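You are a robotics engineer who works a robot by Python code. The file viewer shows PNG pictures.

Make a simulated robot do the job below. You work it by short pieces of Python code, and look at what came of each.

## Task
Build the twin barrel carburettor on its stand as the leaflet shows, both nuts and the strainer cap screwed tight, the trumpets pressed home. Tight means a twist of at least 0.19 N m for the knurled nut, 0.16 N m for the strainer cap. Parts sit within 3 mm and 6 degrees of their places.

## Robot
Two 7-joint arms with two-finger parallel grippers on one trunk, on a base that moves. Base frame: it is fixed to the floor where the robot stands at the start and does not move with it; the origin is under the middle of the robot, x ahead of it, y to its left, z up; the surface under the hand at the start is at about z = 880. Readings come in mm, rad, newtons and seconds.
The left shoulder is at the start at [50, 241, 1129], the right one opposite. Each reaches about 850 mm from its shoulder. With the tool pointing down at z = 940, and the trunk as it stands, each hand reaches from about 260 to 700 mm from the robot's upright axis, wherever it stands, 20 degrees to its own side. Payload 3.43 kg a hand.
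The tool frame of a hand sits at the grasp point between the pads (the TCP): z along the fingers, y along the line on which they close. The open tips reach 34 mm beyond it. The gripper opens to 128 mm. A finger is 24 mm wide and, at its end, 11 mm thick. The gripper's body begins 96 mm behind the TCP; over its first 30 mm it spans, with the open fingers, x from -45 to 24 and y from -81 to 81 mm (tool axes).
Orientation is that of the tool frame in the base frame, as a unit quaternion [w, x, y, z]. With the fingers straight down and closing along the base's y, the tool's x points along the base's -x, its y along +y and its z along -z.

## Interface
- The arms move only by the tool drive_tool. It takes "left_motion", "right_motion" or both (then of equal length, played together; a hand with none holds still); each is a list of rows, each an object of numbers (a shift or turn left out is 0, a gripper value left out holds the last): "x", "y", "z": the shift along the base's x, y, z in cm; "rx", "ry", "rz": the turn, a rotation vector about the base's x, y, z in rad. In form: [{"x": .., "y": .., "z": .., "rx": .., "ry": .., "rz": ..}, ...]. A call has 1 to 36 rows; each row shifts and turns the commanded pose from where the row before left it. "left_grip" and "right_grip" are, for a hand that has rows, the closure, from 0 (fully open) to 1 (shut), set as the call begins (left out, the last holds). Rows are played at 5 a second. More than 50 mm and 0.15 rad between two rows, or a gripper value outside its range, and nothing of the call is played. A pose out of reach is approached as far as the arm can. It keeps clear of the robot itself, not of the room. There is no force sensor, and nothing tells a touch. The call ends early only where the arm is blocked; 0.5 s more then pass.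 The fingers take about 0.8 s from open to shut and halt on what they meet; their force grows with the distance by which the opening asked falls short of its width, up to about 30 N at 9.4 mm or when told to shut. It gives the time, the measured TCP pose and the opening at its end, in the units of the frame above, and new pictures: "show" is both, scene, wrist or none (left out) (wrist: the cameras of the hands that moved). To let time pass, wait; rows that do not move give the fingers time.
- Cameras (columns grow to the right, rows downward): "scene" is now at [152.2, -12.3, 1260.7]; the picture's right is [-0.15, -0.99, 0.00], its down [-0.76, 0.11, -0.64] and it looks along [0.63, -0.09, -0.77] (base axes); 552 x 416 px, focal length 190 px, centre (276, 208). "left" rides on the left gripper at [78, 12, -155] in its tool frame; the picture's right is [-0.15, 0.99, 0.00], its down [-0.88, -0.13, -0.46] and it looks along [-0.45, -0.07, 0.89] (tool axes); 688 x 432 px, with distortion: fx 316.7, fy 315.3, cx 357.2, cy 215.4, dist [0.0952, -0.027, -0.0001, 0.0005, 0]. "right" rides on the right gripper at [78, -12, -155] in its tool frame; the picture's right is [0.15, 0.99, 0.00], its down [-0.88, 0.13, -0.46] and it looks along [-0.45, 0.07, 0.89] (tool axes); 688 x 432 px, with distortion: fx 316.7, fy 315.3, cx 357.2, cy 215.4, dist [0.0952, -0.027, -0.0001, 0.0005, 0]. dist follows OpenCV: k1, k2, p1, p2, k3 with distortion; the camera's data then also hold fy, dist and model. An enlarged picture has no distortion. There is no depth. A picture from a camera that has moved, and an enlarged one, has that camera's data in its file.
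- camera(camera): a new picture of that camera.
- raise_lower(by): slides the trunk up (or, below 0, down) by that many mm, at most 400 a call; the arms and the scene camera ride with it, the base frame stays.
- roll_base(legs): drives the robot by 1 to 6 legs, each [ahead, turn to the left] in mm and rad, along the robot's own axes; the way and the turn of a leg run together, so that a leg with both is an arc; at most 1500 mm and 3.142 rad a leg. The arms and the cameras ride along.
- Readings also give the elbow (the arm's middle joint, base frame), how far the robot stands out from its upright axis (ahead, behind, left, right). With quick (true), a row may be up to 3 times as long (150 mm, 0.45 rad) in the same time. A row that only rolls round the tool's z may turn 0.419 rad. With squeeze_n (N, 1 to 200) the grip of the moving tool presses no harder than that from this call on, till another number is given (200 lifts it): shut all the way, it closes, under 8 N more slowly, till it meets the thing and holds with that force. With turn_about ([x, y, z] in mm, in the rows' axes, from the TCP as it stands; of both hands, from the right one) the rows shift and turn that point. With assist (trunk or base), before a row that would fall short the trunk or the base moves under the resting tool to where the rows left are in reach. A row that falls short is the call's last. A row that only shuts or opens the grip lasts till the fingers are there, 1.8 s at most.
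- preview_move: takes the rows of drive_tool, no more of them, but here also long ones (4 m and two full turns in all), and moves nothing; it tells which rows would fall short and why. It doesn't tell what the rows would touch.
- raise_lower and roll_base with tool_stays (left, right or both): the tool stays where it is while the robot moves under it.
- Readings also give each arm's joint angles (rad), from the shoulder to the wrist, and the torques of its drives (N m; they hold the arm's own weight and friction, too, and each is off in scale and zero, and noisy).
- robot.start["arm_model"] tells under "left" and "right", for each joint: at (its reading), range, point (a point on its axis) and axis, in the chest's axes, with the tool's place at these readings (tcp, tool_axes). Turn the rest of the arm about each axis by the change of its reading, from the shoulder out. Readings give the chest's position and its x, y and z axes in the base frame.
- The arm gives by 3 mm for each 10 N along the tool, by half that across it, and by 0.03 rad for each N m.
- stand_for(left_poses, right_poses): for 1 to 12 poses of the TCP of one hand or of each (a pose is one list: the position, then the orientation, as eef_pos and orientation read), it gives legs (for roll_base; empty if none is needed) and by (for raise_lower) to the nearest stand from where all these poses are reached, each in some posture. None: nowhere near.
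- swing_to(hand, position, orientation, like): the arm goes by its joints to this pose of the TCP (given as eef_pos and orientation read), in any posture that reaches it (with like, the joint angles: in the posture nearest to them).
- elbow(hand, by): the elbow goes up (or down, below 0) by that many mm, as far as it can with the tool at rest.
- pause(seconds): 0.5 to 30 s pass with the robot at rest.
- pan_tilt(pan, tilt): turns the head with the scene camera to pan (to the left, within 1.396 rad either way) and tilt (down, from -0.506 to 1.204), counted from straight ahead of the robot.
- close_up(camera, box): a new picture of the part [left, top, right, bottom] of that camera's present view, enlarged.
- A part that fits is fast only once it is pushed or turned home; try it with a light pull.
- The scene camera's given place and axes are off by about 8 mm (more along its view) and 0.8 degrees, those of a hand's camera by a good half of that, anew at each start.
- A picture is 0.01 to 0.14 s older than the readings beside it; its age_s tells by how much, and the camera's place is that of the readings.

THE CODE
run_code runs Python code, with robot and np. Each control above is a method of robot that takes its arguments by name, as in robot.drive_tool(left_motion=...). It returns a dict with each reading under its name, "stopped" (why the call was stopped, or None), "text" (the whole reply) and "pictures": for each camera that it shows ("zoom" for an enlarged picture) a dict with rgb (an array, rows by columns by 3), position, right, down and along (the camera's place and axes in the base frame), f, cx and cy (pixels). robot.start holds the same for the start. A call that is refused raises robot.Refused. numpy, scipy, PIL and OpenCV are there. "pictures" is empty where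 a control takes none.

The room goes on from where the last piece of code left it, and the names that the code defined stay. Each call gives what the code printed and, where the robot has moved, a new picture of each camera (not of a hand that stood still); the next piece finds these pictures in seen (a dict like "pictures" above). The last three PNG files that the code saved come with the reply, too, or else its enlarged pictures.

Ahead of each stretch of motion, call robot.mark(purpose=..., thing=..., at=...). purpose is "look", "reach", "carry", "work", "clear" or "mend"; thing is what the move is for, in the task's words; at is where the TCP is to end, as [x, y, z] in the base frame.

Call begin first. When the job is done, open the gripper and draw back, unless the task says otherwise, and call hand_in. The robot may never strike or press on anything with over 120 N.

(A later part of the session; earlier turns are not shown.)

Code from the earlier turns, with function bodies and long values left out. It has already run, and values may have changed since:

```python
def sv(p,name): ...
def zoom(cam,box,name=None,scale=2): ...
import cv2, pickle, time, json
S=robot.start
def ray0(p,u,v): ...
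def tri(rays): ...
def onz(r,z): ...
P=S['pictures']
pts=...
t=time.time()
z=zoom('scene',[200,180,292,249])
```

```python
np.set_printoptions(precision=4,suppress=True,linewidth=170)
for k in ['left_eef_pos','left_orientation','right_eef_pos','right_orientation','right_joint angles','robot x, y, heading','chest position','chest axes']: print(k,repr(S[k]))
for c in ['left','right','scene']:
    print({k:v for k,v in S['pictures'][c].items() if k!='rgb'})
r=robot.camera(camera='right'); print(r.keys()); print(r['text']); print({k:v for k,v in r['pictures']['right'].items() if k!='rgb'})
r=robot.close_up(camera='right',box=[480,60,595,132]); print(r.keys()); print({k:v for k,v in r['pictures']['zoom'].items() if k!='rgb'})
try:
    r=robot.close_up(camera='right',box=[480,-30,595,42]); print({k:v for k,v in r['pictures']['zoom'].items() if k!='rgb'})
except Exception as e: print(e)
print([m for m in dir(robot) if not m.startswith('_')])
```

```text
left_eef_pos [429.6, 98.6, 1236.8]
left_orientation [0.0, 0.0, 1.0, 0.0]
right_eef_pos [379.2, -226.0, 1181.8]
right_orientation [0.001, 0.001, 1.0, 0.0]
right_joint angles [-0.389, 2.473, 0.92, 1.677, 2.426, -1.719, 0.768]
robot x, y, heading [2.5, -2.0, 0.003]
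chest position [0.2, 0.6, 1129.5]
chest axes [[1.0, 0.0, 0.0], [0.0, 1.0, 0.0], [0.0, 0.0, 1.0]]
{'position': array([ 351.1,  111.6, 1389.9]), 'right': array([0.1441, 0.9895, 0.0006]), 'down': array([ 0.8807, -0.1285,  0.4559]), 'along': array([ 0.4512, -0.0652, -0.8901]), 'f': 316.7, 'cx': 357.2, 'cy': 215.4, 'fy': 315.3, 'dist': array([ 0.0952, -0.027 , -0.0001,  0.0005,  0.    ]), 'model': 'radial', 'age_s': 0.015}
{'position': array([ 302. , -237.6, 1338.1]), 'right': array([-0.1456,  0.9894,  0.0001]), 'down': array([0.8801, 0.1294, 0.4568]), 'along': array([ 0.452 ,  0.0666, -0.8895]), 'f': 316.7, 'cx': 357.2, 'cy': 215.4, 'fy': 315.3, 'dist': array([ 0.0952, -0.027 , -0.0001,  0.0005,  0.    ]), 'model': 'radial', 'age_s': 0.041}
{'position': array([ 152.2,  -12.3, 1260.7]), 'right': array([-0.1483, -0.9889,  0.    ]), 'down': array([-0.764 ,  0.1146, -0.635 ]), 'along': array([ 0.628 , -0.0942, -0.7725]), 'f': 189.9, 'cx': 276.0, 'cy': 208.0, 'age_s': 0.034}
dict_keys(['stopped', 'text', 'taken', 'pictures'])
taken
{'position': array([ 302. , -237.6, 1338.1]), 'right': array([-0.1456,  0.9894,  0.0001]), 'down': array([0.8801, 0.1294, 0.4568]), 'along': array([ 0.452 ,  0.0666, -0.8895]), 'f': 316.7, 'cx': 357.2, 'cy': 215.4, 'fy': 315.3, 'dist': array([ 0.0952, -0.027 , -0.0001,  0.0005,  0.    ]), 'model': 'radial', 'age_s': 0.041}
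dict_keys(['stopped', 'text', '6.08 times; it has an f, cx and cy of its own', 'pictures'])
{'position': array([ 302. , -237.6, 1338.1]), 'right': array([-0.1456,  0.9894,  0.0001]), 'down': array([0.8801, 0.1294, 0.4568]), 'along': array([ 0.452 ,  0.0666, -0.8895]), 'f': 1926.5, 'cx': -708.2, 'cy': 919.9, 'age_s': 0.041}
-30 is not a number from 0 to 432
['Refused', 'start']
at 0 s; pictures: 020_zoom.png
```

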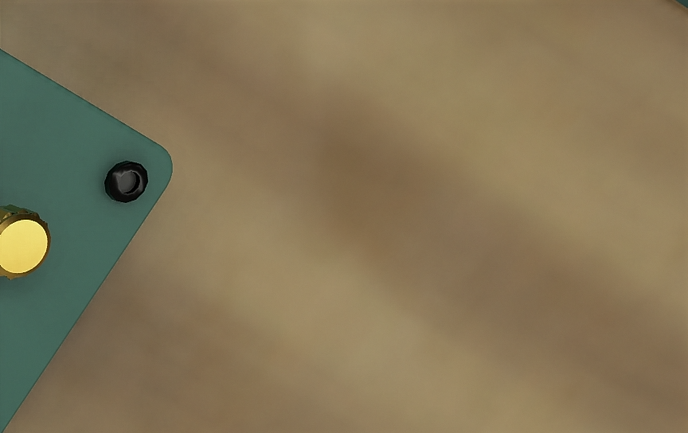

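```python
lib = r'''
import numpy as np, cv2, pickle, time, os, glob
from PIL import Image, ImageDraw
from scipy.spatial.transform import Rotation as Rot
from scipy.optimize import least_squares
from scipy import ndimage as ndi
A_=lambda *a: np.array(a[0] if len(a)==1 else a,float)
def q2R(q): return Rot.from_quat([q[1],q[2],q[3],q[0]]).as_matrix()
def R2q(R):
    q=Rot.from_matrix(R).as_quat(); return [float(q[3]),float(q[0]),float(q[1]),float(q[2])]
def rv(v): return Rot.from_rotvec(np.array(v,float)).as_matrix()
def lg(R): return Rot.from_matrix(R).as_rotvec()
def Rz(a): return rv([0,0,a])
def orth(R):
    u,s,v=np.linalg.svd(R); return u@v
def picR(p): return orth(np.array([p['right'],p['down'],p['along']],float).T)
SIZE={'scene':(552,416),'left':(688,432),'right':(688,432)}
class View:
    def __init__(s,cam,st):
        s.cam=cam; s.st={k:v for k,v in st.items() if k not in('pictures','text','arm_model')}
        s.full=robot.camera(camera=cam)['pictures'][cam]
        s.Rg=picR(s.full); s.tg=A_(s.full['position']); s.zooms=[]; s.obs={}; s.dp=np.zeros(6); s.id=len(VIEWS); VIEWS.append(s); s.epoch=EPOCH[0]
        s.use=True
        if cam=='scene': s.Rb,s.tb=s.Rg,s.tg
        else:
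            s.Rb=s.Rg@MN[cam][0].T; s.tb=A_(st[cam+'_eef_pos'])
    def body(s,dp=None):
        dp=s.dp if dp is None else dp
        return rv(dp[3:])@s.Rb, s.tb+dp[:3]
    def pose(s,dc=None,dp=None):
        dc=DC[s.cam] if dc is None else dc
        Rb,tb=s.body(dp); Rm,tm=MN[s.cam]
        return Rb@Rm@rv(dc[3:]), tb+Rb@(tm+dc[:3])
    def norm(s,X):
        R,t=s.pose(); Y=(A_(X)-t)@R; return Y[...,:2]/Y[...,2:3]
    def depth(s,X):
        R,t=s.pose(); return ((A_(X)-t)@R)[...,2]
    def ray(s,n):
        R,t=s.pose(); n=A_(n); d=np.concatenate([n,np.ones(n.shape[:-1]+(1,))],-1)@R.T
        return t,d/np.linalg.norm(d,axis=-1,keepdims=True)
    def onz(s,n,z):
        t,d=s.ray(n); return t+d*((z-t[2])/d[...,2:3])
    def n2p(s,n,p=None):
        p=s.full if p is None else p; x,y=n[...,0],n[...,1]
        if 'dist' in p:
            k1,k2,p1,p2,k3=p['dist']; r2=np.minimum(x*x+y*y,2.2); k=1+k1*r2+k2*r2*r2
            x,y=x*k+2*p1*x*y+p2*(r2+2*x*x), y*k+p1*(r2+2*y*y)+2*p2*x*y
        return np.stack([x*p['f']+p['cx'],y*p.get('fy',p['f'])+p['cy']],-1)
    def p2n(s,uv,p=None):
        p=s.full if p is None else p; uv=A_(uv)
        if 'dist' in p:
            K=np.array([[p['f'],0,p['cx']],[0,p['fy'],p['cy']],[0,0,1]])
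            return cv2.undistortPoints(uv.reshape(-1,1,2),K,A_(p['dist'])).reshape(uv.shape)
        return (uv-[p['cx'],p['cy']])/p['f']
    def vis(s,X,m=6):
        if s.depth(X)<20: return False
        n=s.norm(X); u=s.n2p(n); W,H=SIZE[s.cam]
        return bool(n@n<2 and m<u[0]<W-m and m<u[1]<H-m)
    def live(s): return s.epoch==EPOCH[0]
    def zbox(s,c,mag=6):
        assert s.live()
        W,H=SIZE[s.cam]; w,h=W/mag,H/mag
        l=min(max(c[0]-w/2,0),W-w); t=min(max(c[1]-h/2,0),H-h)
        z=robot.close_up(camera=s.cam,box=[float(l),float(t),float(min(l+w,W)),float(min(t+h,H))])['pictures']['zoom']
        s.zooms.append(z); return z
    def zat(s,X,mag=6): return s.zbox(s.n2p(s.norm(X)),mag)
    def cover(s,n,mag=6,maxn=12):
        W,H=SIZE[s.cam]; n=n.reshape(-1,2); u=s.n2p(n)
        ok=(u[:,0]>3)&(u[:,0]<W-3)&(u[:,1]>3)&(u[:,1]<H-3)&((n*n).sum(1)<2); n=n[ok];u=u[ok]
        for it in range(maxn):
            todo=np.ones(len(n),bool)
            for z in s.zooms:
                if z['f']<0.72*mag*s.full['f']: continue
                q=s.n2p(n,z); todo&=~((q[:,0]>2)&(q[:,0]<W-2)&(q[:,1]>2)&(q[:,1]<H-2))
            if not todo.any(): return
            n=n[todo];u=u[todo]; lo=u.min(0);hi=u.max(0); ext=A_(W,H)/mag*0.88
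            if hi[1]-lo[1]>ext[1]:
                uu=u[u[:,1]<lo[1]+ext[1]]; lo=uu.min(0);hi=uu.max(0)
            c=np.minimum((lo+hi)/2,lo+ext/2); z=s.zbox(c,mag)
            q=s.n2p(n,z); inn=((q[:,0]>2)&(q[:,0]<W-2)&(q[:,1]>2)&(q[:,1]<H-2))
            if not inn.any():
                k=np.argmin(np.linalg.norm(u-c,axis=1)); kk=np.linalg.norm(u-u[k],axis=1)>4; n=n[kk];u=u[kk]
    def sample(s,n,mag=6):
        sh=n.shape[:-1]; n2=n.reshape(sh[0],-1,2)
        if mag and s.live(): s.cover(n2[::max(1,n2.shape[0]//25),::max(1,n2.shape[1]//25)],mag)
        out=np.zeros(n2.shape[:2]+(3,),np.float32); W,H=SIZE[s.cam]
        for z in [s.full]+sorted(s.zooms,key=lambda z:z['f']):
            q=s.n2p(n2,z); m=(q[...,0]>1)&(q[...,0]<W-1)&(q[...,1]>1)&(q[...,1]<H-1)
            if not m.any(): continue
            q=(q-0.5).astype(np.float32)
            im=cv2.remap(z['rgb'].astype(np.float32),q[...,0],q[...,1],cv2.INTER_CUBIC); out[m]=im[m]
        return np.clip(out,0,255).reshape(sh+(3,))
def grid(c,half,res,ax):
    hx,hy=(half,half) if np.isscalar(half) else half
    a=(np.arange(int(round(2*hx/res)))+.5)*res-hx; b=hy-(np.arange(int(round(2*hy/res)))+.5)*res
    return A_(c)+a[None,:,None]*ax[0]+b[:,None,None]*ax[1]
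def axes(yaw): return A_(np.sin(yaw),-np.cos(yaw),0),A_(np.cos(yaw),np.sin(yaw),0)
def ortho(V,c,half,res=None,yaw=None,mag=6,ax=None):
    res=res or 2*np.max(half)/800
    ax=ax or axes(YAW[0] if yaw is None else yaw)
    return V.sample(V.norm(grid(c,half,res,ax)),mag)
def u8(im): return np.ascontiguousarray(np.clip(im,0,255).astype(np.uint8))
def gam(im,g=0.7): return 255*(np.clip(im,0,255)/255.)**g
def save(im,name='a.png'): Image.fromarray(u8(im)).save(name)
def tile(ims,n):
    h=max(i.shape[0] for i in ims); w=max(i.shape[1] for i in ims); m=(len(ims)+n-1)//n
    o=np.zeros((m*(h+4),n*(w+4),3),np.uint8)
    for k,i in enumerate(ims): o[k//n*(h+4):k//n*(h+4)+i.shape[0],k%n*(w+4):k%n*(w+4)+i.shape[1]]=u8(i)
    return o
def txt(im,t,xy=(3,13),col=(255,255,0),sc=0.45):
    cv2.putText(im,t,(int(xy[0]),int(xy[1])),cv2.FONT_HERSHEY_SIMPLEX,sc,col,1,cv2.LINE_AA); return im
def bolt(V,name,X=None,rad=4.2,R=11):
    X=LM[name] if X is None else X
    if not V.vis(X,8): return None
    R_,t=V.pose(); d=(X-t)/np.linalg.norm(X-t); e1=np.cross(d,R_[:,1]); e1/=-np.linalg.norm(e1); e2=np.cross(e1,d)
    res=0.1; G=grid(X,R,res,(e1,e2)); im=V.sample(V.norm(G))
    gr=ndi.gaussian_filter(im[...,1]-im[...,0],1.5); G1=ndi.gaussian_filter(im[...,1],1.0)
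    m=(gr>5)
    if m.sum()<500: return txt(u8(im),name+' x')
    bg=np.median(G1[m]); mask=((G1<0.5*bg)&(gr<0.55*np.median(gr[m])))
    mask=ndi.binary_opening(mask,iterations=2); mask=ndi.binary_fill_holes(ndi.binary_closing(mask,iterations=3))
    lab,n=ndi.label(mask); best=None; out=u8(gam(im))
    for k in range(1,n+1):
        pts=np.argwhere(lab==k)[:,::-1]
        if pts.min()<5 or pts.max()>im.shape[0]-6: continue
        h=cv2.convexHull(pts.astype(np.int32)); M=cv2.moments(h); a=M['m00']*res*res
        if 0.55<a/(np.pi*rad*rad)<1.9 and (best is None or a>best[0]): best=(a,M['m10']/M['m00'],M['m01']/M['m00'],h)
    if best is None: return txt(out,name+' x')
    a,u,v,h=best; Xo=X+e1*((u+.5)*res-R)+e2*(R-(v+.5)*res)
    V.obs[name]=(V.norm(Xo),0.12); cv2.polylines(out,[h],True,(255,0,0),1)
    return txt(out,'%s %d a%.0f'%(name,V.id,a))
def BA(verbose=True,free=None,sp=0.4,sr=0.001):
    vs=[V for V in VIEWS if V.use and V.obs]; cams=['scene','left','right']
    names=sorted({k for V in vs for k in V.obs if k in LM}); ix={k:i for i,k in enumerate(names)}
    x0=np.concatenate([DC[c] for c in cams]+[V.dp for V in vs]+[LM[k] for k in names]); L0=A_([LM[k] for k in names])
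    dat=[]
    for V in vs:
        ks=[k for k in V.obs if k in ix]
        dat.append((np.array([ix[k] for k in ks],int),A_([V.obs[k][0] for k in ks]).reshape(-1,2),A_([V.obs[k][1] for k in ks]),ks))
    o=18+6*len(vs); SC=A_(*([5]*3+[.009]*3+([3]*3+[.005]*3)*2)); SP=A_(sp,sp,sp,sr,sr,sr)
    def rview(j,dc,dp,L):
        V=vs[j]; i,n,sg,_=dat[j]; R,t=V.pose(dc,dp); Y=(L[i]-t)@R
        return ((Y[:,:2]/Y[:,2:]-n)*(Y[:,2]/sg)[:,None]).ravel()
    x=x0.copy()
    for it in range(8):
        H=np.zeros((len(x),len(x))); g=np.zeros(len(x)); L=x[o:].reshape(-1,3)
        w=np.concatenate([1/SC]+[1/(SP*getattr(V,'loose',1)) for V in vs]+[np.full(3*len(names),1/100.)]); pr=np.concatenate([x[:o],(L-L0).ravel()])
        H+=np.diag(w*w); g+=w*w*pr
        for j,V in enumerate(vs):
            i=dat[j][0]
            if len(i)==0: continue
            ci=cams.index(V.cam)*6; dc=x[ci:ci+6]; dp=x[18+6*j:24+6*j]; r=rview(j,dc,dp,L); J=np.zeros((len(r),12+3*len(i)))
            for a in range(6):
                e=np.zeros(6); e[a]=1e-3 if a<3 else 1e-6
                J[:,a]=(rview(j,dc+e,dp,L)-r)/e[a]; J[:,6+a]=(rview(j,dc,dp+e,L)-r)/e[a]
            for a in range(3):
                e=np.zeros(3); e[a]=1e-3; d=(rview(j,dc,dp,L+e)-r)/1e-3
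                J[np.arange(len(r)),12+3*(np.arange(len(r))//2)+a]=d
            idx=np.concatenate([np.arange(ci,ci+6),np.arange(18+6*j,24+6*j),(o+3*i[:,None]+np.arange(3)).ravel()])
            ww=1/(1+(np.repeat(np.linalg.norm(r.reshape(-1,2),axis=1),2)/2.5)**2) if it>1 else np.ones(len(r))
            H[np.ix_(idx,idx)]+=J.T@(J*ww[:,None]); g[idx]+=J.T@(r*ww)
        for fn in EXTRA:
            r=fn(x,ix,o); J=np.zeros((len(r),len(x)))
            for a in fn.idx(ix,o):
                e=np.zeros(len(x)); e[a]=1e-5; J[:,a]=(fn(x+e,ix,o)-r)/1e-5
            H+=J.T@J; g+=J.T@r
        x=x-np.linalg.solve(H,g)
    sd=np.sqrt(np.diag(np.linalg.inv(H)))
    for i,c in enumerate(cams): DC[c]=x[6*i:6*i+6].copy()
    for j,V in enumerate(vs): V.dp=x[18+6*j:24+6*j].copy()
    L=x[o:].reshape(-1,3)
    for k in names: LM[k]=L[ix[k]].copy(); LSD[k]=sd[o+3*ix[k]:o+3*ix[k]+3]
    if verbose:
        k3=A_(1,1,1,1e3,1e3,1e3)
        for i,c in enumerate(cams): print(c,(DC[c]*k3).round(2),'sd',(sd[6*i:6*i+6]*k3).round(2))
        for j,V in list(enumerate(vs))[-(verbose if verbose>1 else 12):]:
            e=np.linalg.norm(rview(j,DC[V.cam],V.dp,L).reshape(-1,2),axis=1)*dat[j][2]
            print(V.id,V.cam,'n',len(e),'rms %.2f'%np.sqrt((e**2).mean()),'dp',(V.dp*k3).round(2),[(k,round(float(a),2)) for k,a in zip(dat[j][3],e) if a>0.45][:5])
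'''
open('lib.py','w').write(lib); exec(lib)
VIEWS=[];EPOCH=[0];LM={};LSD={};YAW=[np.radians(-17.9)];EXTRA=[]
DC={c:np.zeros(6) for c in ['scene','left','right']}
ST=dict(S)
Rl=q2R([0,0,1,0]).T@picR(S['pictures']['left'])
Rr=np.diag([1,-1,1])@Rl@np.diag([-1,1,1])
MN={'scene':(np.eye(3),np.zeros(3)),'left':(Rl,A_(78,12,-155)),'right':(Rr,A_(78,-12,-155))}
print(Rl.T,Rr.T)
Vs,Vl,Vr=[View(c,ST) for c in ['scene','left','right']]
px={'tFL':{'scene':(300.3,178),'right':(408,226),'left':(227,194)},
'tFR':{'scene':(394,189),'right':(253,156),'left':(55,168)},
'tNL':{'scene':(290.5,249.5),'right':(499,91),'left':(227,47)},
'tNR':{'scene':(418,270),'left':(13,4)},
'sNR':{'scene':(255,216.3),'right':(512,172),'left':(293,120)},
'sNL':{'scene':(195,208),'right':(596,214),'left':(391,138)},
'sFR':{'scene':(260.7,197.8),'left':(290,158)},
'sFL':{'scene':(205,190.5),'right':(567,248),'left':(384,174)},
'gNL':{'scene':(24,219),'left':(672,114)},
'gNR':{'scene':(73,227),'left':(583,101)},
'gFL':{'scene':(93.5,164)},'gFR':{'scene':(132.5,168.5)}}
VV={'scene':Vs,'left':Vl,'right':Vr}
ims=[]
for k,o in px.items():
    rays=[VV[c].ray(VV[c].p2n(uv)) for c,uv in o.items()]
    LM[k]=tri(rays)[0] if len(rays)>1 else onz(rays[0],900)
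    for c,uv in o.items():
        V=VV[c]; X=V.onz(V.p2n(uv),LM[k][2]); im=bolt(V,k,X,rad=4.8 if k[0]=='s' else 4)
        if im is not None: ims.append(im[::1,::1])
save(tile(ims,7))
BA()
for k in LM: print(k,LM[k],LSD.get(k))
```

```text
[[-0.1441  0.9896 -0.0006]
 [-0.8807 -0.1285 -0.4559]
 [-0.4512 -0.0652  0.89  ]] [[ 0.1441  0.9896  0.0006]
 [-0.8807  0.1285 -0.4559]
 [-0.4512  0.0652  0.89  ]]
scene [-4.71  1.83 -1.   -0.83  1.4   0.98] sd [2.12 2.82 2.11 3.88 3.4  3.46]
left [ 0.96 -1.99 -1.65  2.68  1.24 -2.55] sd [2.3  2.64 2.16 3.93 3.31 3.26]
right [-1.44  0.2   1.52 -2.2  -3.65  0.99] sd [2.24 2.77 2.11 3.93 3.42 3.31]
0 scene n 12 rms 0.31 dp [-0.01  0.03 -0.   -0.    0.01 -0.02] [('sFL', 1.06)]
1 left n 9 rms 0.18 dp [-0.02 -0.04  0.03  0.05  0.1   0.13] [('sFL', 0.53)]
2 right n 6 rms 0.13 dp [ 0.03  0.   -0.03 -0.1  -0.09 -0.1 ] []
tFL [ 524.9935 -130.1809  914.6627] [3.4679 2.6361 5.2079]
tFR [ 448.4267 -359.0322  914.223 ] [3.089  4.1378 5.317 ]
tNL [324.6249 -62.7558 913.2243] [2.4424 2.4153 5.1317]
tNR [ 251.6516 -302.6352  899.3235] [21.3276 61.9279 75.6762]
sNR [426.0131   0.9438 897.9908] [2.8262 2.5423 5.3255]
sNL [474.0912 144.4352 898.2833] [3.187  3.3188 5.4117]
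sFR [482.7409 -18.1167 898.3135] [3.1795 2.5352 5.3613]
sFL [531.5633 125.5834 898.2995] [3.5972 3.2298 5.4355]
gNL [506.8843 542.7599 896.2418] [3.8929 7.1937 5.836 ]
gNR [465.1529 418.2864 896.0269] [3.427  5.8281 5.647 ]
gFL [698.78   468.5082 903.149 ] [67.7991 58.8915 44.2716]
gFR [657.8142 345.9722 902.8095] [71.0574 49.5608 50.1621]
at 0 s; pictures: a.png
```

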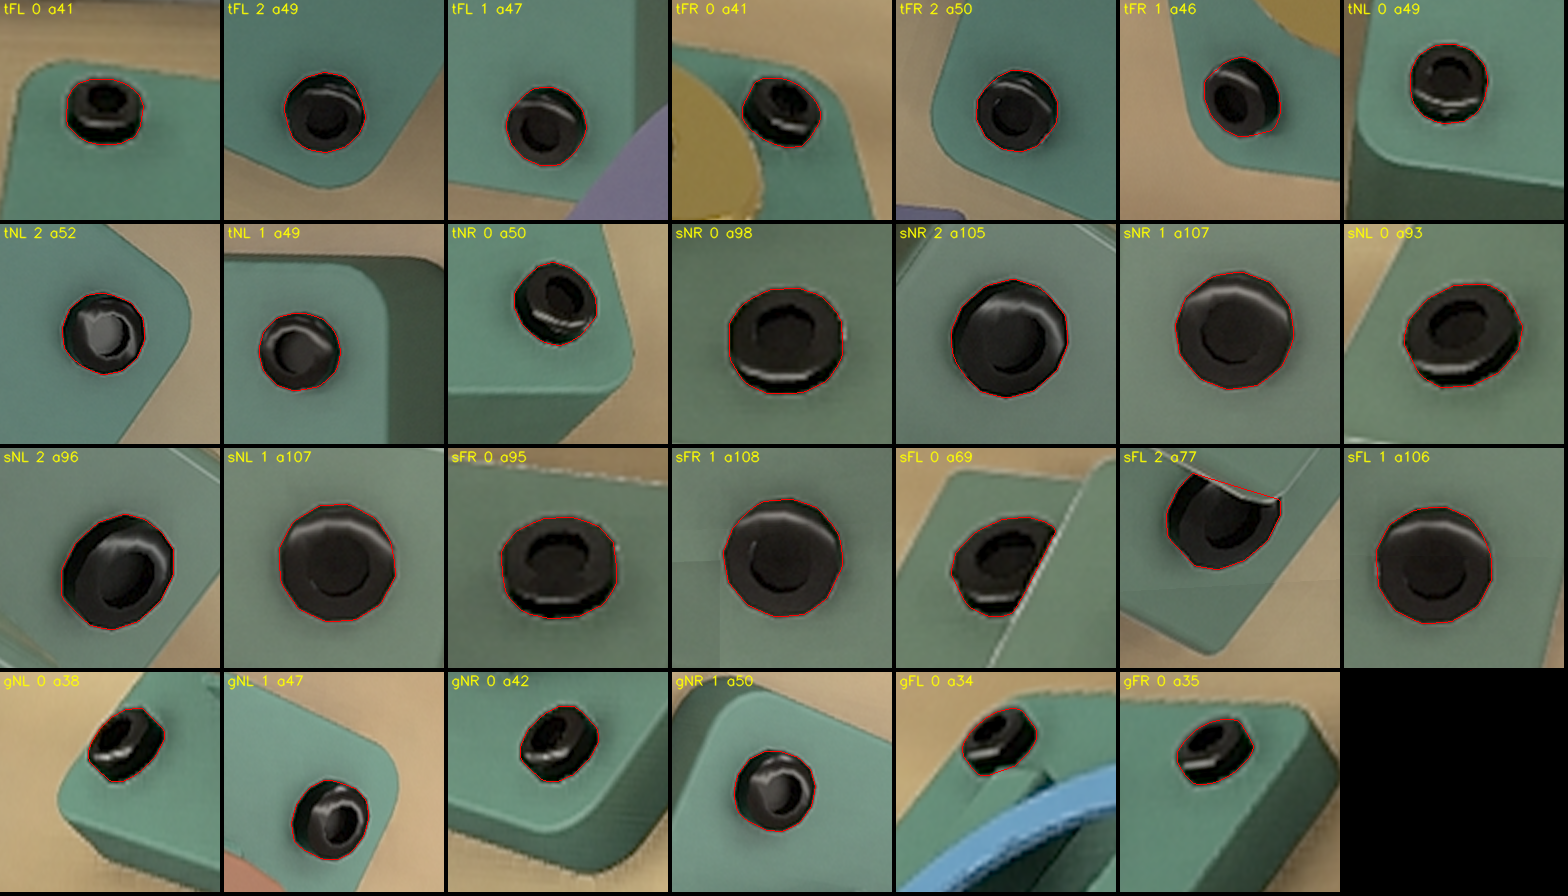

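```python
Vs.obs.pop('sFL');Vr.obs.pop('sFL')
def level(x,ix,o):
    r=[]
    for g in 'tsg':
        ks=[k for k in ix if len(k)==3 and k[0]==g and k[1] in 'NF']
        z=np.array([x[o+3*ix[k]+2] for k in ks])
        if len(ks)>1: r+=list((z-z.mean())/0.05)
    return np.array(r)
level.idx=lambda ix,o:[o+3*ix[k]+2 for k in ix if len(k)==3 and k[1] in 'NF']
EXTRA[:]=[level]
BA()
np.set_printoptions(precision=2)
for k in LM: print(k,LM[k],LSD.get(k))
def ang(a,b): d=LM[a]-LM[b]; return np.degrees(np.arctan2(d[1],d[0])),np.linalg.norm(d)
for a,b in [('sNL','sNR'),('sFL','sFR'),('sFR','sNR'),('sFL','sNL'),('tFL','tFR'),('tNL','tNR'),('tFL','tNL'),('gNL','gNR'),('gFR','gNR')]: print(a,b,ang(a,b))
def gridded(im,half,step=10,lab=True):
    im=u8(im).copy(); hx,hy=(half,half) if np.isscalar(half) else half; s=im.shape[1]/(2*hx); ov=im.copy()
    for a in np.arange(-int(hx//step)*step,hx+.01,step):
        u=int((a+hx)*s); cv2.line(ov,(u,0),(u,im.shape[0]),(0,255,255),1)
    for b in np.arange(-int(hy//step)*step,hy+.01,step):
        v=int((hy-b)*s); cv2.line(ov,(0,v),(im.shape[1],v),(0,255,255),1)
    im=cv2.addWeighted(im,.75,ov,.25,0)
    k=max(1,int(np.ceil(34/(step*s))))
    for a in np.arange(-int(hx//(step*k))*step*k,hx+.01,step*k): txt(im,'%g'%a,((a+hx)*s-8,12),sc=.38)
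    for b in np.arange(-int(hy//(step*k))*step*k,hy+.01,step*k): txt(im,'%g'%b,(0,(hy-b)*s+4),sc=.38)
    return im
C0=np.mean([LM[k] for k in ['sNL','sNR','sFL','sFR']],0); print(C0)
YAW[0]=np.radians(ang('sNL','sNR')[0]-90)
c=A_(C0[0],C0[1],935)
save(tile([gridded(ortho(V,c,(100,60),0.25),(100,60)) for V in (Vs,Vl,Vr)],2),'a.png')
c=A_(378,-475,912)
save(tile([gridded(ortho(V,c,(80,100),0.25),(80,100)) for V in (Vs,Vr)],2),'b.png')
c=A_(640,-515,940)
save(tile([gridded(ortho(V,c,(90,100),0.25),(90,100)) for V in (Vs,Vl)],2),'c.png')
```

```text
scene [-4.6   1.64 -1.95 -6.98  1.99  0.39] sd [2.1  2.8  2.05 1.9  2.61 2.72]
left [ 0.54 -1.67 -1.32  8.03  0.54 -3.41] sd [2.29 2.63 2.13 2.78 2.2  3.02]
right [-1.19 -0.13  1.47  2.62 -3.53  1.3 ] sd [2.23 2.76 2.09 2.77 2.23 3.01]
0 scene n 11 rms 0.03 dp [-0.01  0.03  0.   -0.    0.09 -0.02] []
1 left n 9 rms 0.04 dp [-0.01 -0.03  0.02  0.03  0.33  0.15] []
2 right n 5 rms 0.02 dp [ 0.02 -0.   -0.03 -0.11  0.1  -0.11] []
tFL [ 523.34 -130.47  912.23] [3.22 2.34 5.07]
tFR [ 446.61 -359.99  912.22] [2.81 3.97 5.07]
tNL [322.38 -62.89 912.21] [2.09 2.05 5.07]
tNR [ 245.48 -292.27  912.22] [2.27 3.33 5.07]
sNR [423.91   0.97 896.26] [2.5  2.18 5.24]
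sNL [472.08 144.78 896.26] [2.89 3.05 5.24]
sFR [480.73 -18.11 896.27] [2.88 2.18 5.24]
sFL [528.92 125.79 896.26] [3.32 2.94 5.24]
gNL [504.47 543.42 894.49] [3.63 7.02 5.3 ]
gNR [462.76 418.85 894.49] [3.14 5.66 5.3 ]
gFL [705.28 476.63 894.49] [5.27 6.44 5.3 ]
gFR [663.49 351.92 894.49] [4.74 5.12 5.3 ]
sNL sNR (np.float64(71.4828989032442), np.float64(151.6677305440109))
sFL sFR (np.float64(71.4870141261546), np.float64(151.75666389954227))
sFR sNR (np.float64(-18.56094491697544), np.float64(59.936599101697794))
sFL sNL (np.float64(-18.47592286080703), np.float64(59.92569722452432))
tFL tFR (np.float64(71.51633825916907), np.float64(242.010502554643))
tNL tNR (np.float64(71.46515370340082), np.float64(241.92566380620755))
tFL tNL (np.float64(-18.586797180347503), np.float64(212.01074964152852))
gNL gNR (np.float64(71.48609284350266), np.float64(131.36747994669759))
gFR gNR (np.float64(-18.440525360559437), np.float64(211.59736427262112))
[476.41  63.36 896.26]
at 0 s; pictures: a.png, b.png, c.png
```

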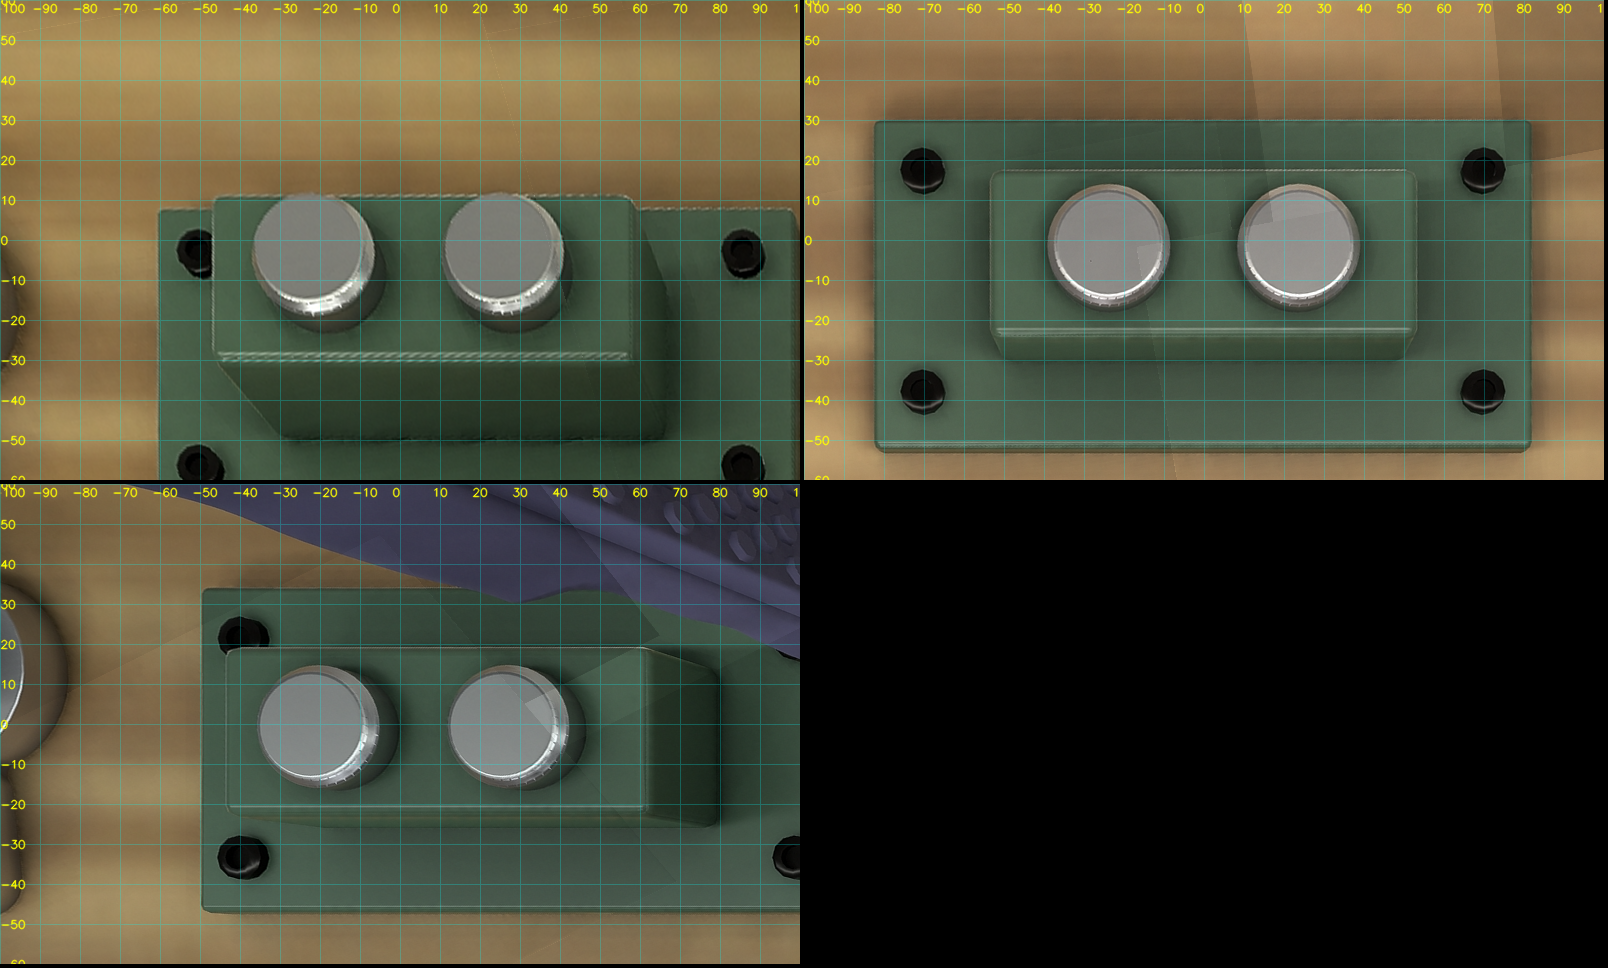

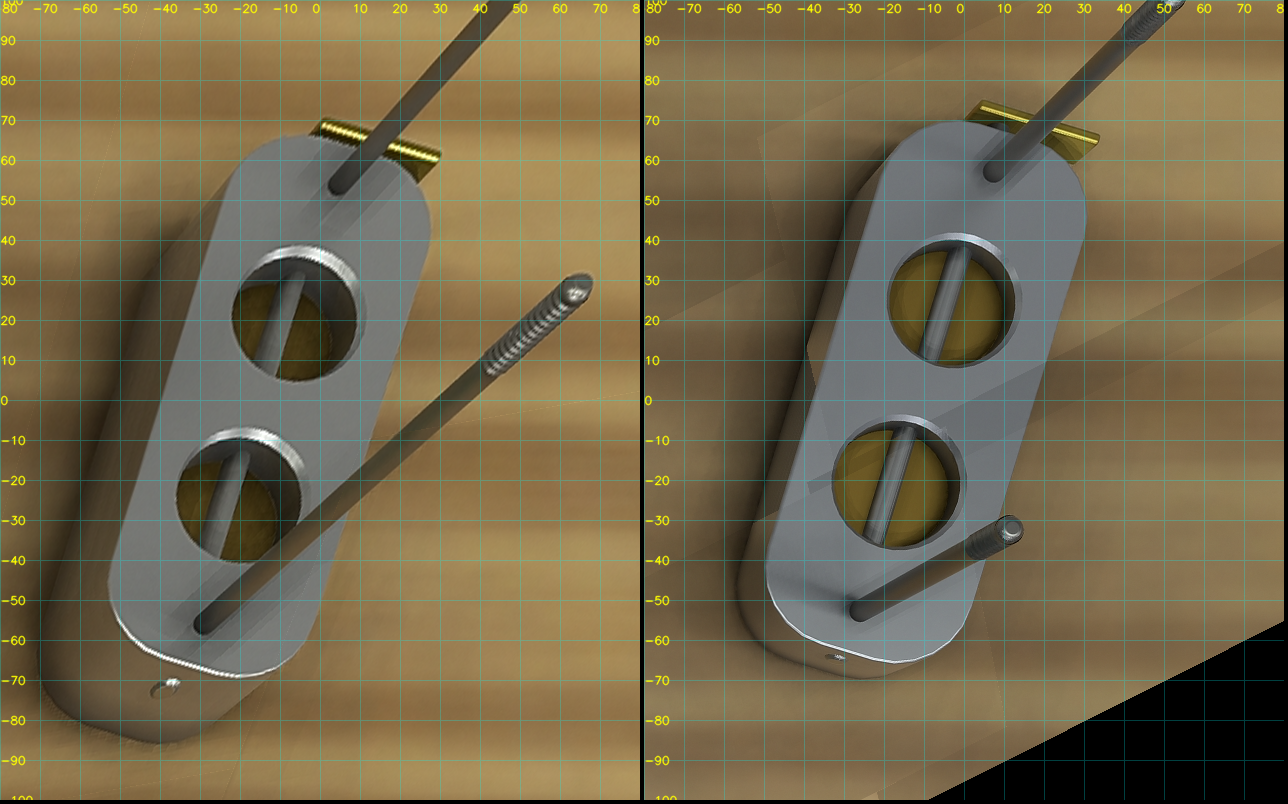

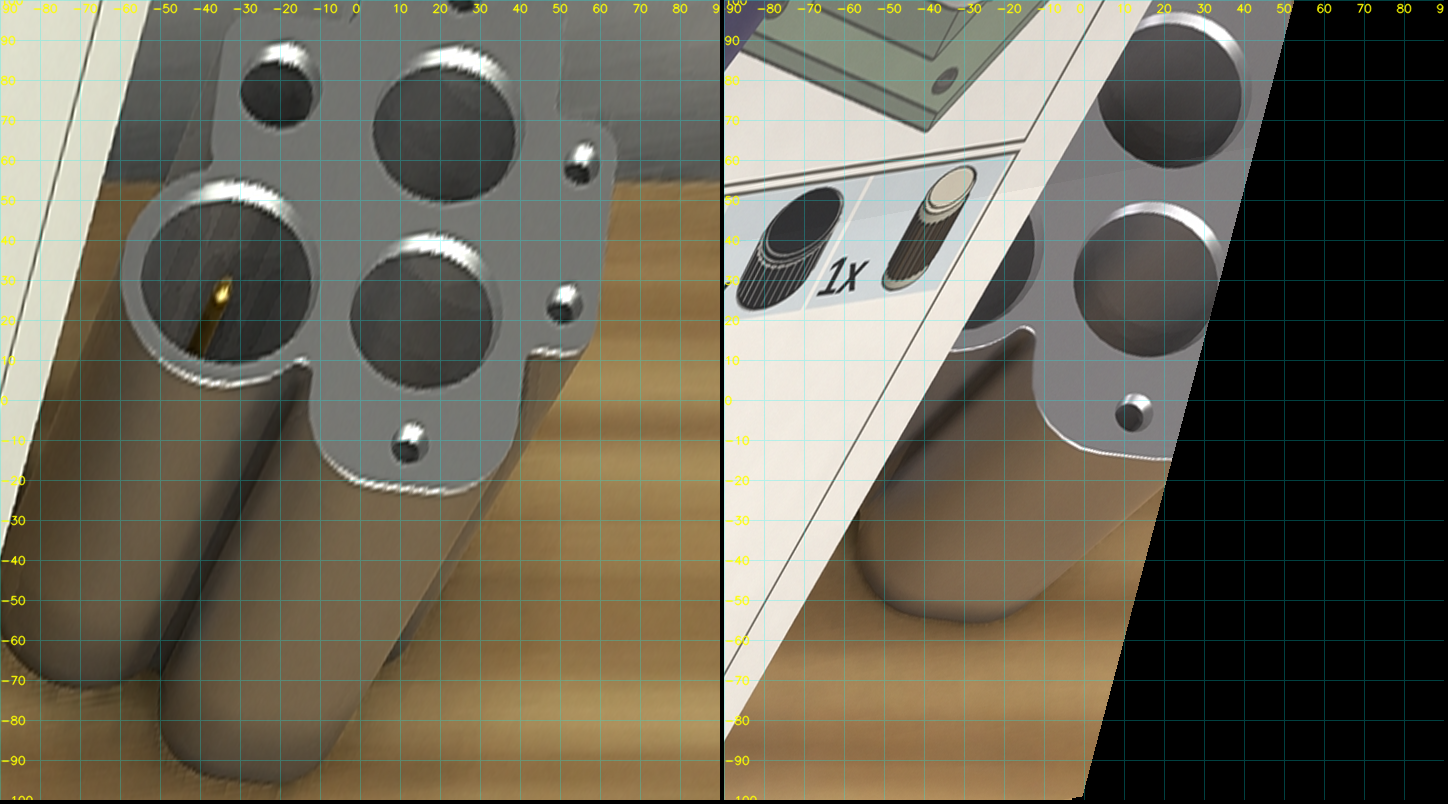

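```python
lib2=r'''
from scipy.signal import fftconvolve
DBG=[]
def circ(V,c,r,search=3,dr=0.0,arc=None,res=None,g0=0.05,name='',ax=None,mag=6,free_r=True,pol=0,win=None):
    """fit a horizontal circle; returns centre, radius, inlier fraction, rms"""
    c=A_(c); res=res or float(np.clip(r/110,0.04,0.14)); half=r+dr+search+1.5; half=round(half/res)*res
    ax=ax or axes(YAW[0]); im=ortho(V,c,half,res,ax=ax,mag=mag)
    pxmm=V.depth(c)/(V.full['f']*(mag or 1)); sg=max(0.7*pxmm/res,1.0)
    L=np.log(im+25); gx=ndi.gaussian_filter(L,(sg,sg,0),order=(0,1,0)); gy=ndi.gaussian_filter(L,(sg,sg,0),order=(1,0,0))
    k=sg*2.5*1.3; gx*=k; gy*=k; N=im.shape[0]; c0=(N-1)/2
    th=np.radians(np.arange(0,360,3.) if arc is None else np.concatenate([np.arange(a,b,2.) for a,b in np.reshape(arc,(-1,2))])); cs,sn=np.cos(th),-np.sin(th)
    def rad(u,v,cs,sn):
        sh=u.shape; u=u.reshape(-1,sh[-1]).astype(np.float32); v=v.reshape(-1,sh[-1]).astype(np.float32)
        a=cv2.remap(gx,u,v,cv2.INTER_LINEAR).reshape(sh+(3,)); b=cv2.remap(gy,u,v,cv2.INTER_LINEAR).reshape(sh+(3,))
        g=a*cs[...,None]+b*sn[...,None]; m=np.sqrt((g*g).mean(-1))
        return m if pol==0 else m*(pol*g.sum(-1)>0)
    st=max(1.0,sg*0.9,search/res/45); o=np.arange(-search/res,search/res+.1,st); best=(-1,)
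    for rr in (np.arange(r-dr,r+dr+1e-6,st*res) if dr>0 else [r]):
        U=c0+o[None,:,None]+rr/res*cs+0*o[:,None,None]; W=c0+o[:,None,None]+rr/res*sn+0*o[None,:,None]
        m=rad(U,W,cs,sn); sc=(m/(m+g0)).mean(-1); i,j=np.unravel_index(sc.argmax(),sc.shape)
        if sc[i,j]>best[0]: best=(sc[i,j],c0+o[j],c0+o[i],rr/res)
    p=A_(best[1:]); w=(win/res if win else max(2.2*sg,0.25/res))
    for it in range(3):
        d=np.linspace(-w,w,25); U=p[0]+(p[2]+d)[None]*cs[:,None]; W=p[1]+(p[2]+d)[None]*sn[:,None]
        m=rad(U,W,cs[:,None],sn[:,None]); kk=m.argmax(1); ok=(kk>0)&(kk<24)&(m.max(1)>g0*0.5)
        if ok.sum()<8: break
        I=np.where(ok)[0]; pu,pv=U[I,kk[I]],W[I,kk[I]]
        f=lambda q:np.hypot(pu-q[0],pv-q[1])-(q[2] if free_r else r/res)
        p=least_squares(f,p,loss='cauchy',f_scale=0.5*sg).x
        if not free_r: p[2]=r/res
    out=u8(gam(im)); s=260/N; out=cv2.resize(out,(260,260),interpolation=cv2.INTER_AREA if s<1 else cv2.INTER_CUBIC)
    fr,rms=0,9
    if ok.sum()>=8:
        e=f(p); inl=np.abs(e)<max(sg,0.12/res); fr=inl.sum()/len(th); rms=np.sqrt((e[inl]**2).mean())*res if inl.any() else 9
    for t in np.radians(np.arange(0,360,10)): cv2.circle(out,(int(((p[0]+p[2]*np.cos(t)+.5)*s-.5)*16),int(((p[1]+p[2]*np.sin(t)+.5)*s-.5)*16)),12,(255,0,255),-1,cv2.LINE_AA,4)
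    DBG.append(txt(out,'%s %s%d r%.2f f%.2f'%(name,V.cam[0],V.id,p[2]*res,fr)))
    return c+ax[0]*(p[0]-c0)*res-ax[1]*(p[1]-c0)*res, p[2]*res, fr, rms
def dbg(name='a.png',n=6):
    if DBG: save(tile(DBG,min(n,len(DBG))),name)
    DBG.clear()
def mcirc(Vs_,c,r,name='',search=4,dr=0.6,it=2,arcs=None,**kw):
    c=A_(c)
    for i in range(it):
        n0=len(DBG); rs=[circ(V,c,r,search if i==0 else 1.0,dr if i==0 else 0.15,name=name,arc=(arcs or {}).get(V.id),**kw) for V in Vs_]
        rays=[V.ray(V.norm(x[0])) for V,x in zip(Vs_,rs)]
        c2,e=tri(rays) if len(rays)>1 else (rs[0][0],[0])
        r=np.mean([x[1]*V.depth(c2)/V.depth(x[0]) for V,x in zip(Vs_,rs)]); c=c2
        if i<it-1: del DBG[n0:]
    for V,x in zip(Vs_,rs):
        if not hasattr(V,'co'): V.co={}
        V.co[name]=V.norm(x[0])
    print(name,c.round(2),'W',toW(c).round(2),'r %.2f'%r,[round(float(x[1]),2) for x in rs],'miss',np.round(e,2),'f',[round(float(x[2]),2) for x in rs])
    return c,r
def toW(X):
    a,b=axes(YAW[0]); d=A_(X)-A_(C0[0],C0[1],0); return np.stack([d@a,d@b,d[...,2]],-1)
def frW(u,v=None,z=None):
    if v is None: u,v,z=u
    a,b=axes(YAW[0]); return A_(C0[0],C0[1],z)+a*u+b*v
def off(c,u,v,dz=0):
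    a,b=axes(YAW[0]); return A_(c)+a*u+b*v+A_(0,0,dz)
def tri2(*obs):
    X,e=tri([V.ray(V.norm(P_)) for V,P_ in obs]); return X,np.round(e,2)
'''
open('lib2.py','w').write(lib2); exec(lib2)
OB={}
OB['bossL']=mcirc([Vs,Vl,Vr],frW(-24,0,932),13.2,'bossL')
OB['bossR']=mcirc([Vs,Vl,Vr],frW(24,0,932),13.2,'bossR')
c=A_(378,-475,912)
X,e=tri2((Vs,off(c,-5,21.5)),(Vr,off(c,-2,25)));print(X,e)
OB['thrF']=mcirc([Vs,Vr],X,17,'thrF')
X,e=tri2((Vs,off(c,-19.5,-23.5)),(Vr,off(c,-16,-20.5)));print(X,e)
OB['thrN']=mcirc([Vs,Vr],X,17,'thrN')
X,e=tri2((Vs,off(c,64.5,27)),(Vr,off(c,11.5,-33)));print('stud tip',X,toW(X),e)
X,e=tri2((Vs,off(c,-29.3,-56)),(Vr,off(c,-26,-52.5)));print('stud foot',X,toW(X),e)
X,e=tri2((Vs,off(c,4.5,53.5)),(Vr,off(c,7.3,57)));print('stud foot',X,toW(X),e)
c=A_(640,-515,940)
X,e=tri2((Vs,off(c,16.5,22.5)),(Vl,off(c,16.5,30.5)));print(X,e)
OB['bodyN']=mcirc([Vs,Vl],X,19,'bodyN')
X,e=tri2((Vs,off(c,22,69.5)),(Vl,off(c,22.5,78)));print(X,e)
OB['bodyF']=mcirc([Vs,Vl],X,19.3,'bodyF')
dbg('a.png')
c=frW(285,0,911)
save(gridded(ortho(Vr,c,(140,125),0.25),(140,125)),'b.png')
save(gridded(ortho(Vl,c,(140,125),0.25),(140,125)),'c.png')
```

```text
bossL [483.95  86.13 933.2 ] W [-23.99  -0.08 933.2 ] r 12.96 [13.34, 12.79, 12.76] miss [0.15 0.21 0.16] f [0.8, 0.93, 0.82]
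bossR [468.27  40.44 933.41] W [ 24.32  -0.44 933.41] r 13.33 [13.35, 13.21, 13.45] miss [0.43 0.15 0.37] f [0.78, 0.61, 0.6]
[ 403.57 -483.93  906.93] [0.04 0.04]
thrF [ 403.49 -483.38  907.24] W [541.59 104.49 907.24] r 17.14 [17.13, 17.15] miss [0.04 0.04] f [0.89, 0.97]
[ 364.67 -455.65  906.98] [0.37 0.37]
thrN [ 364.39 -455.58  907.1 ] W [527.65  58.58 907.1 ] r 17.15 [17.13, 17.17] miss [0.06 0.06] f [0.72, 0.99]
stud tip [ 336.15 -435.95  982.62] [518.    25.57 982.62] [0.13 0.13]
stud foot [ 337.01 -436.14  906.51] [517.91  26.45 906.51] [0.11 0.11]
stud foot [ 431.17 -503.04  907.14] [551.44 136.99 907.14] [0.03 0.03]
[ 669.29 -551.79  931.76] [0.2 0.2]
bodyN [ 668.7  -551.59  930.82] W [522.04 377.63 930.82] r 18.08 [17.87, 18.34] miss [0.2 0.2] f [0.62, 0.72]
[ 712.89 -572.23  932.06] [0.35 0.35]
bodyF [ 712.82 -572.97  931.57] W [528.3  426.26 931.57] r 19.73 [19.66, 19.79] miss [0.34 0.34] f [0.78, 0.74]
at 0 s; pictures: a.png, b.png, c.png
```

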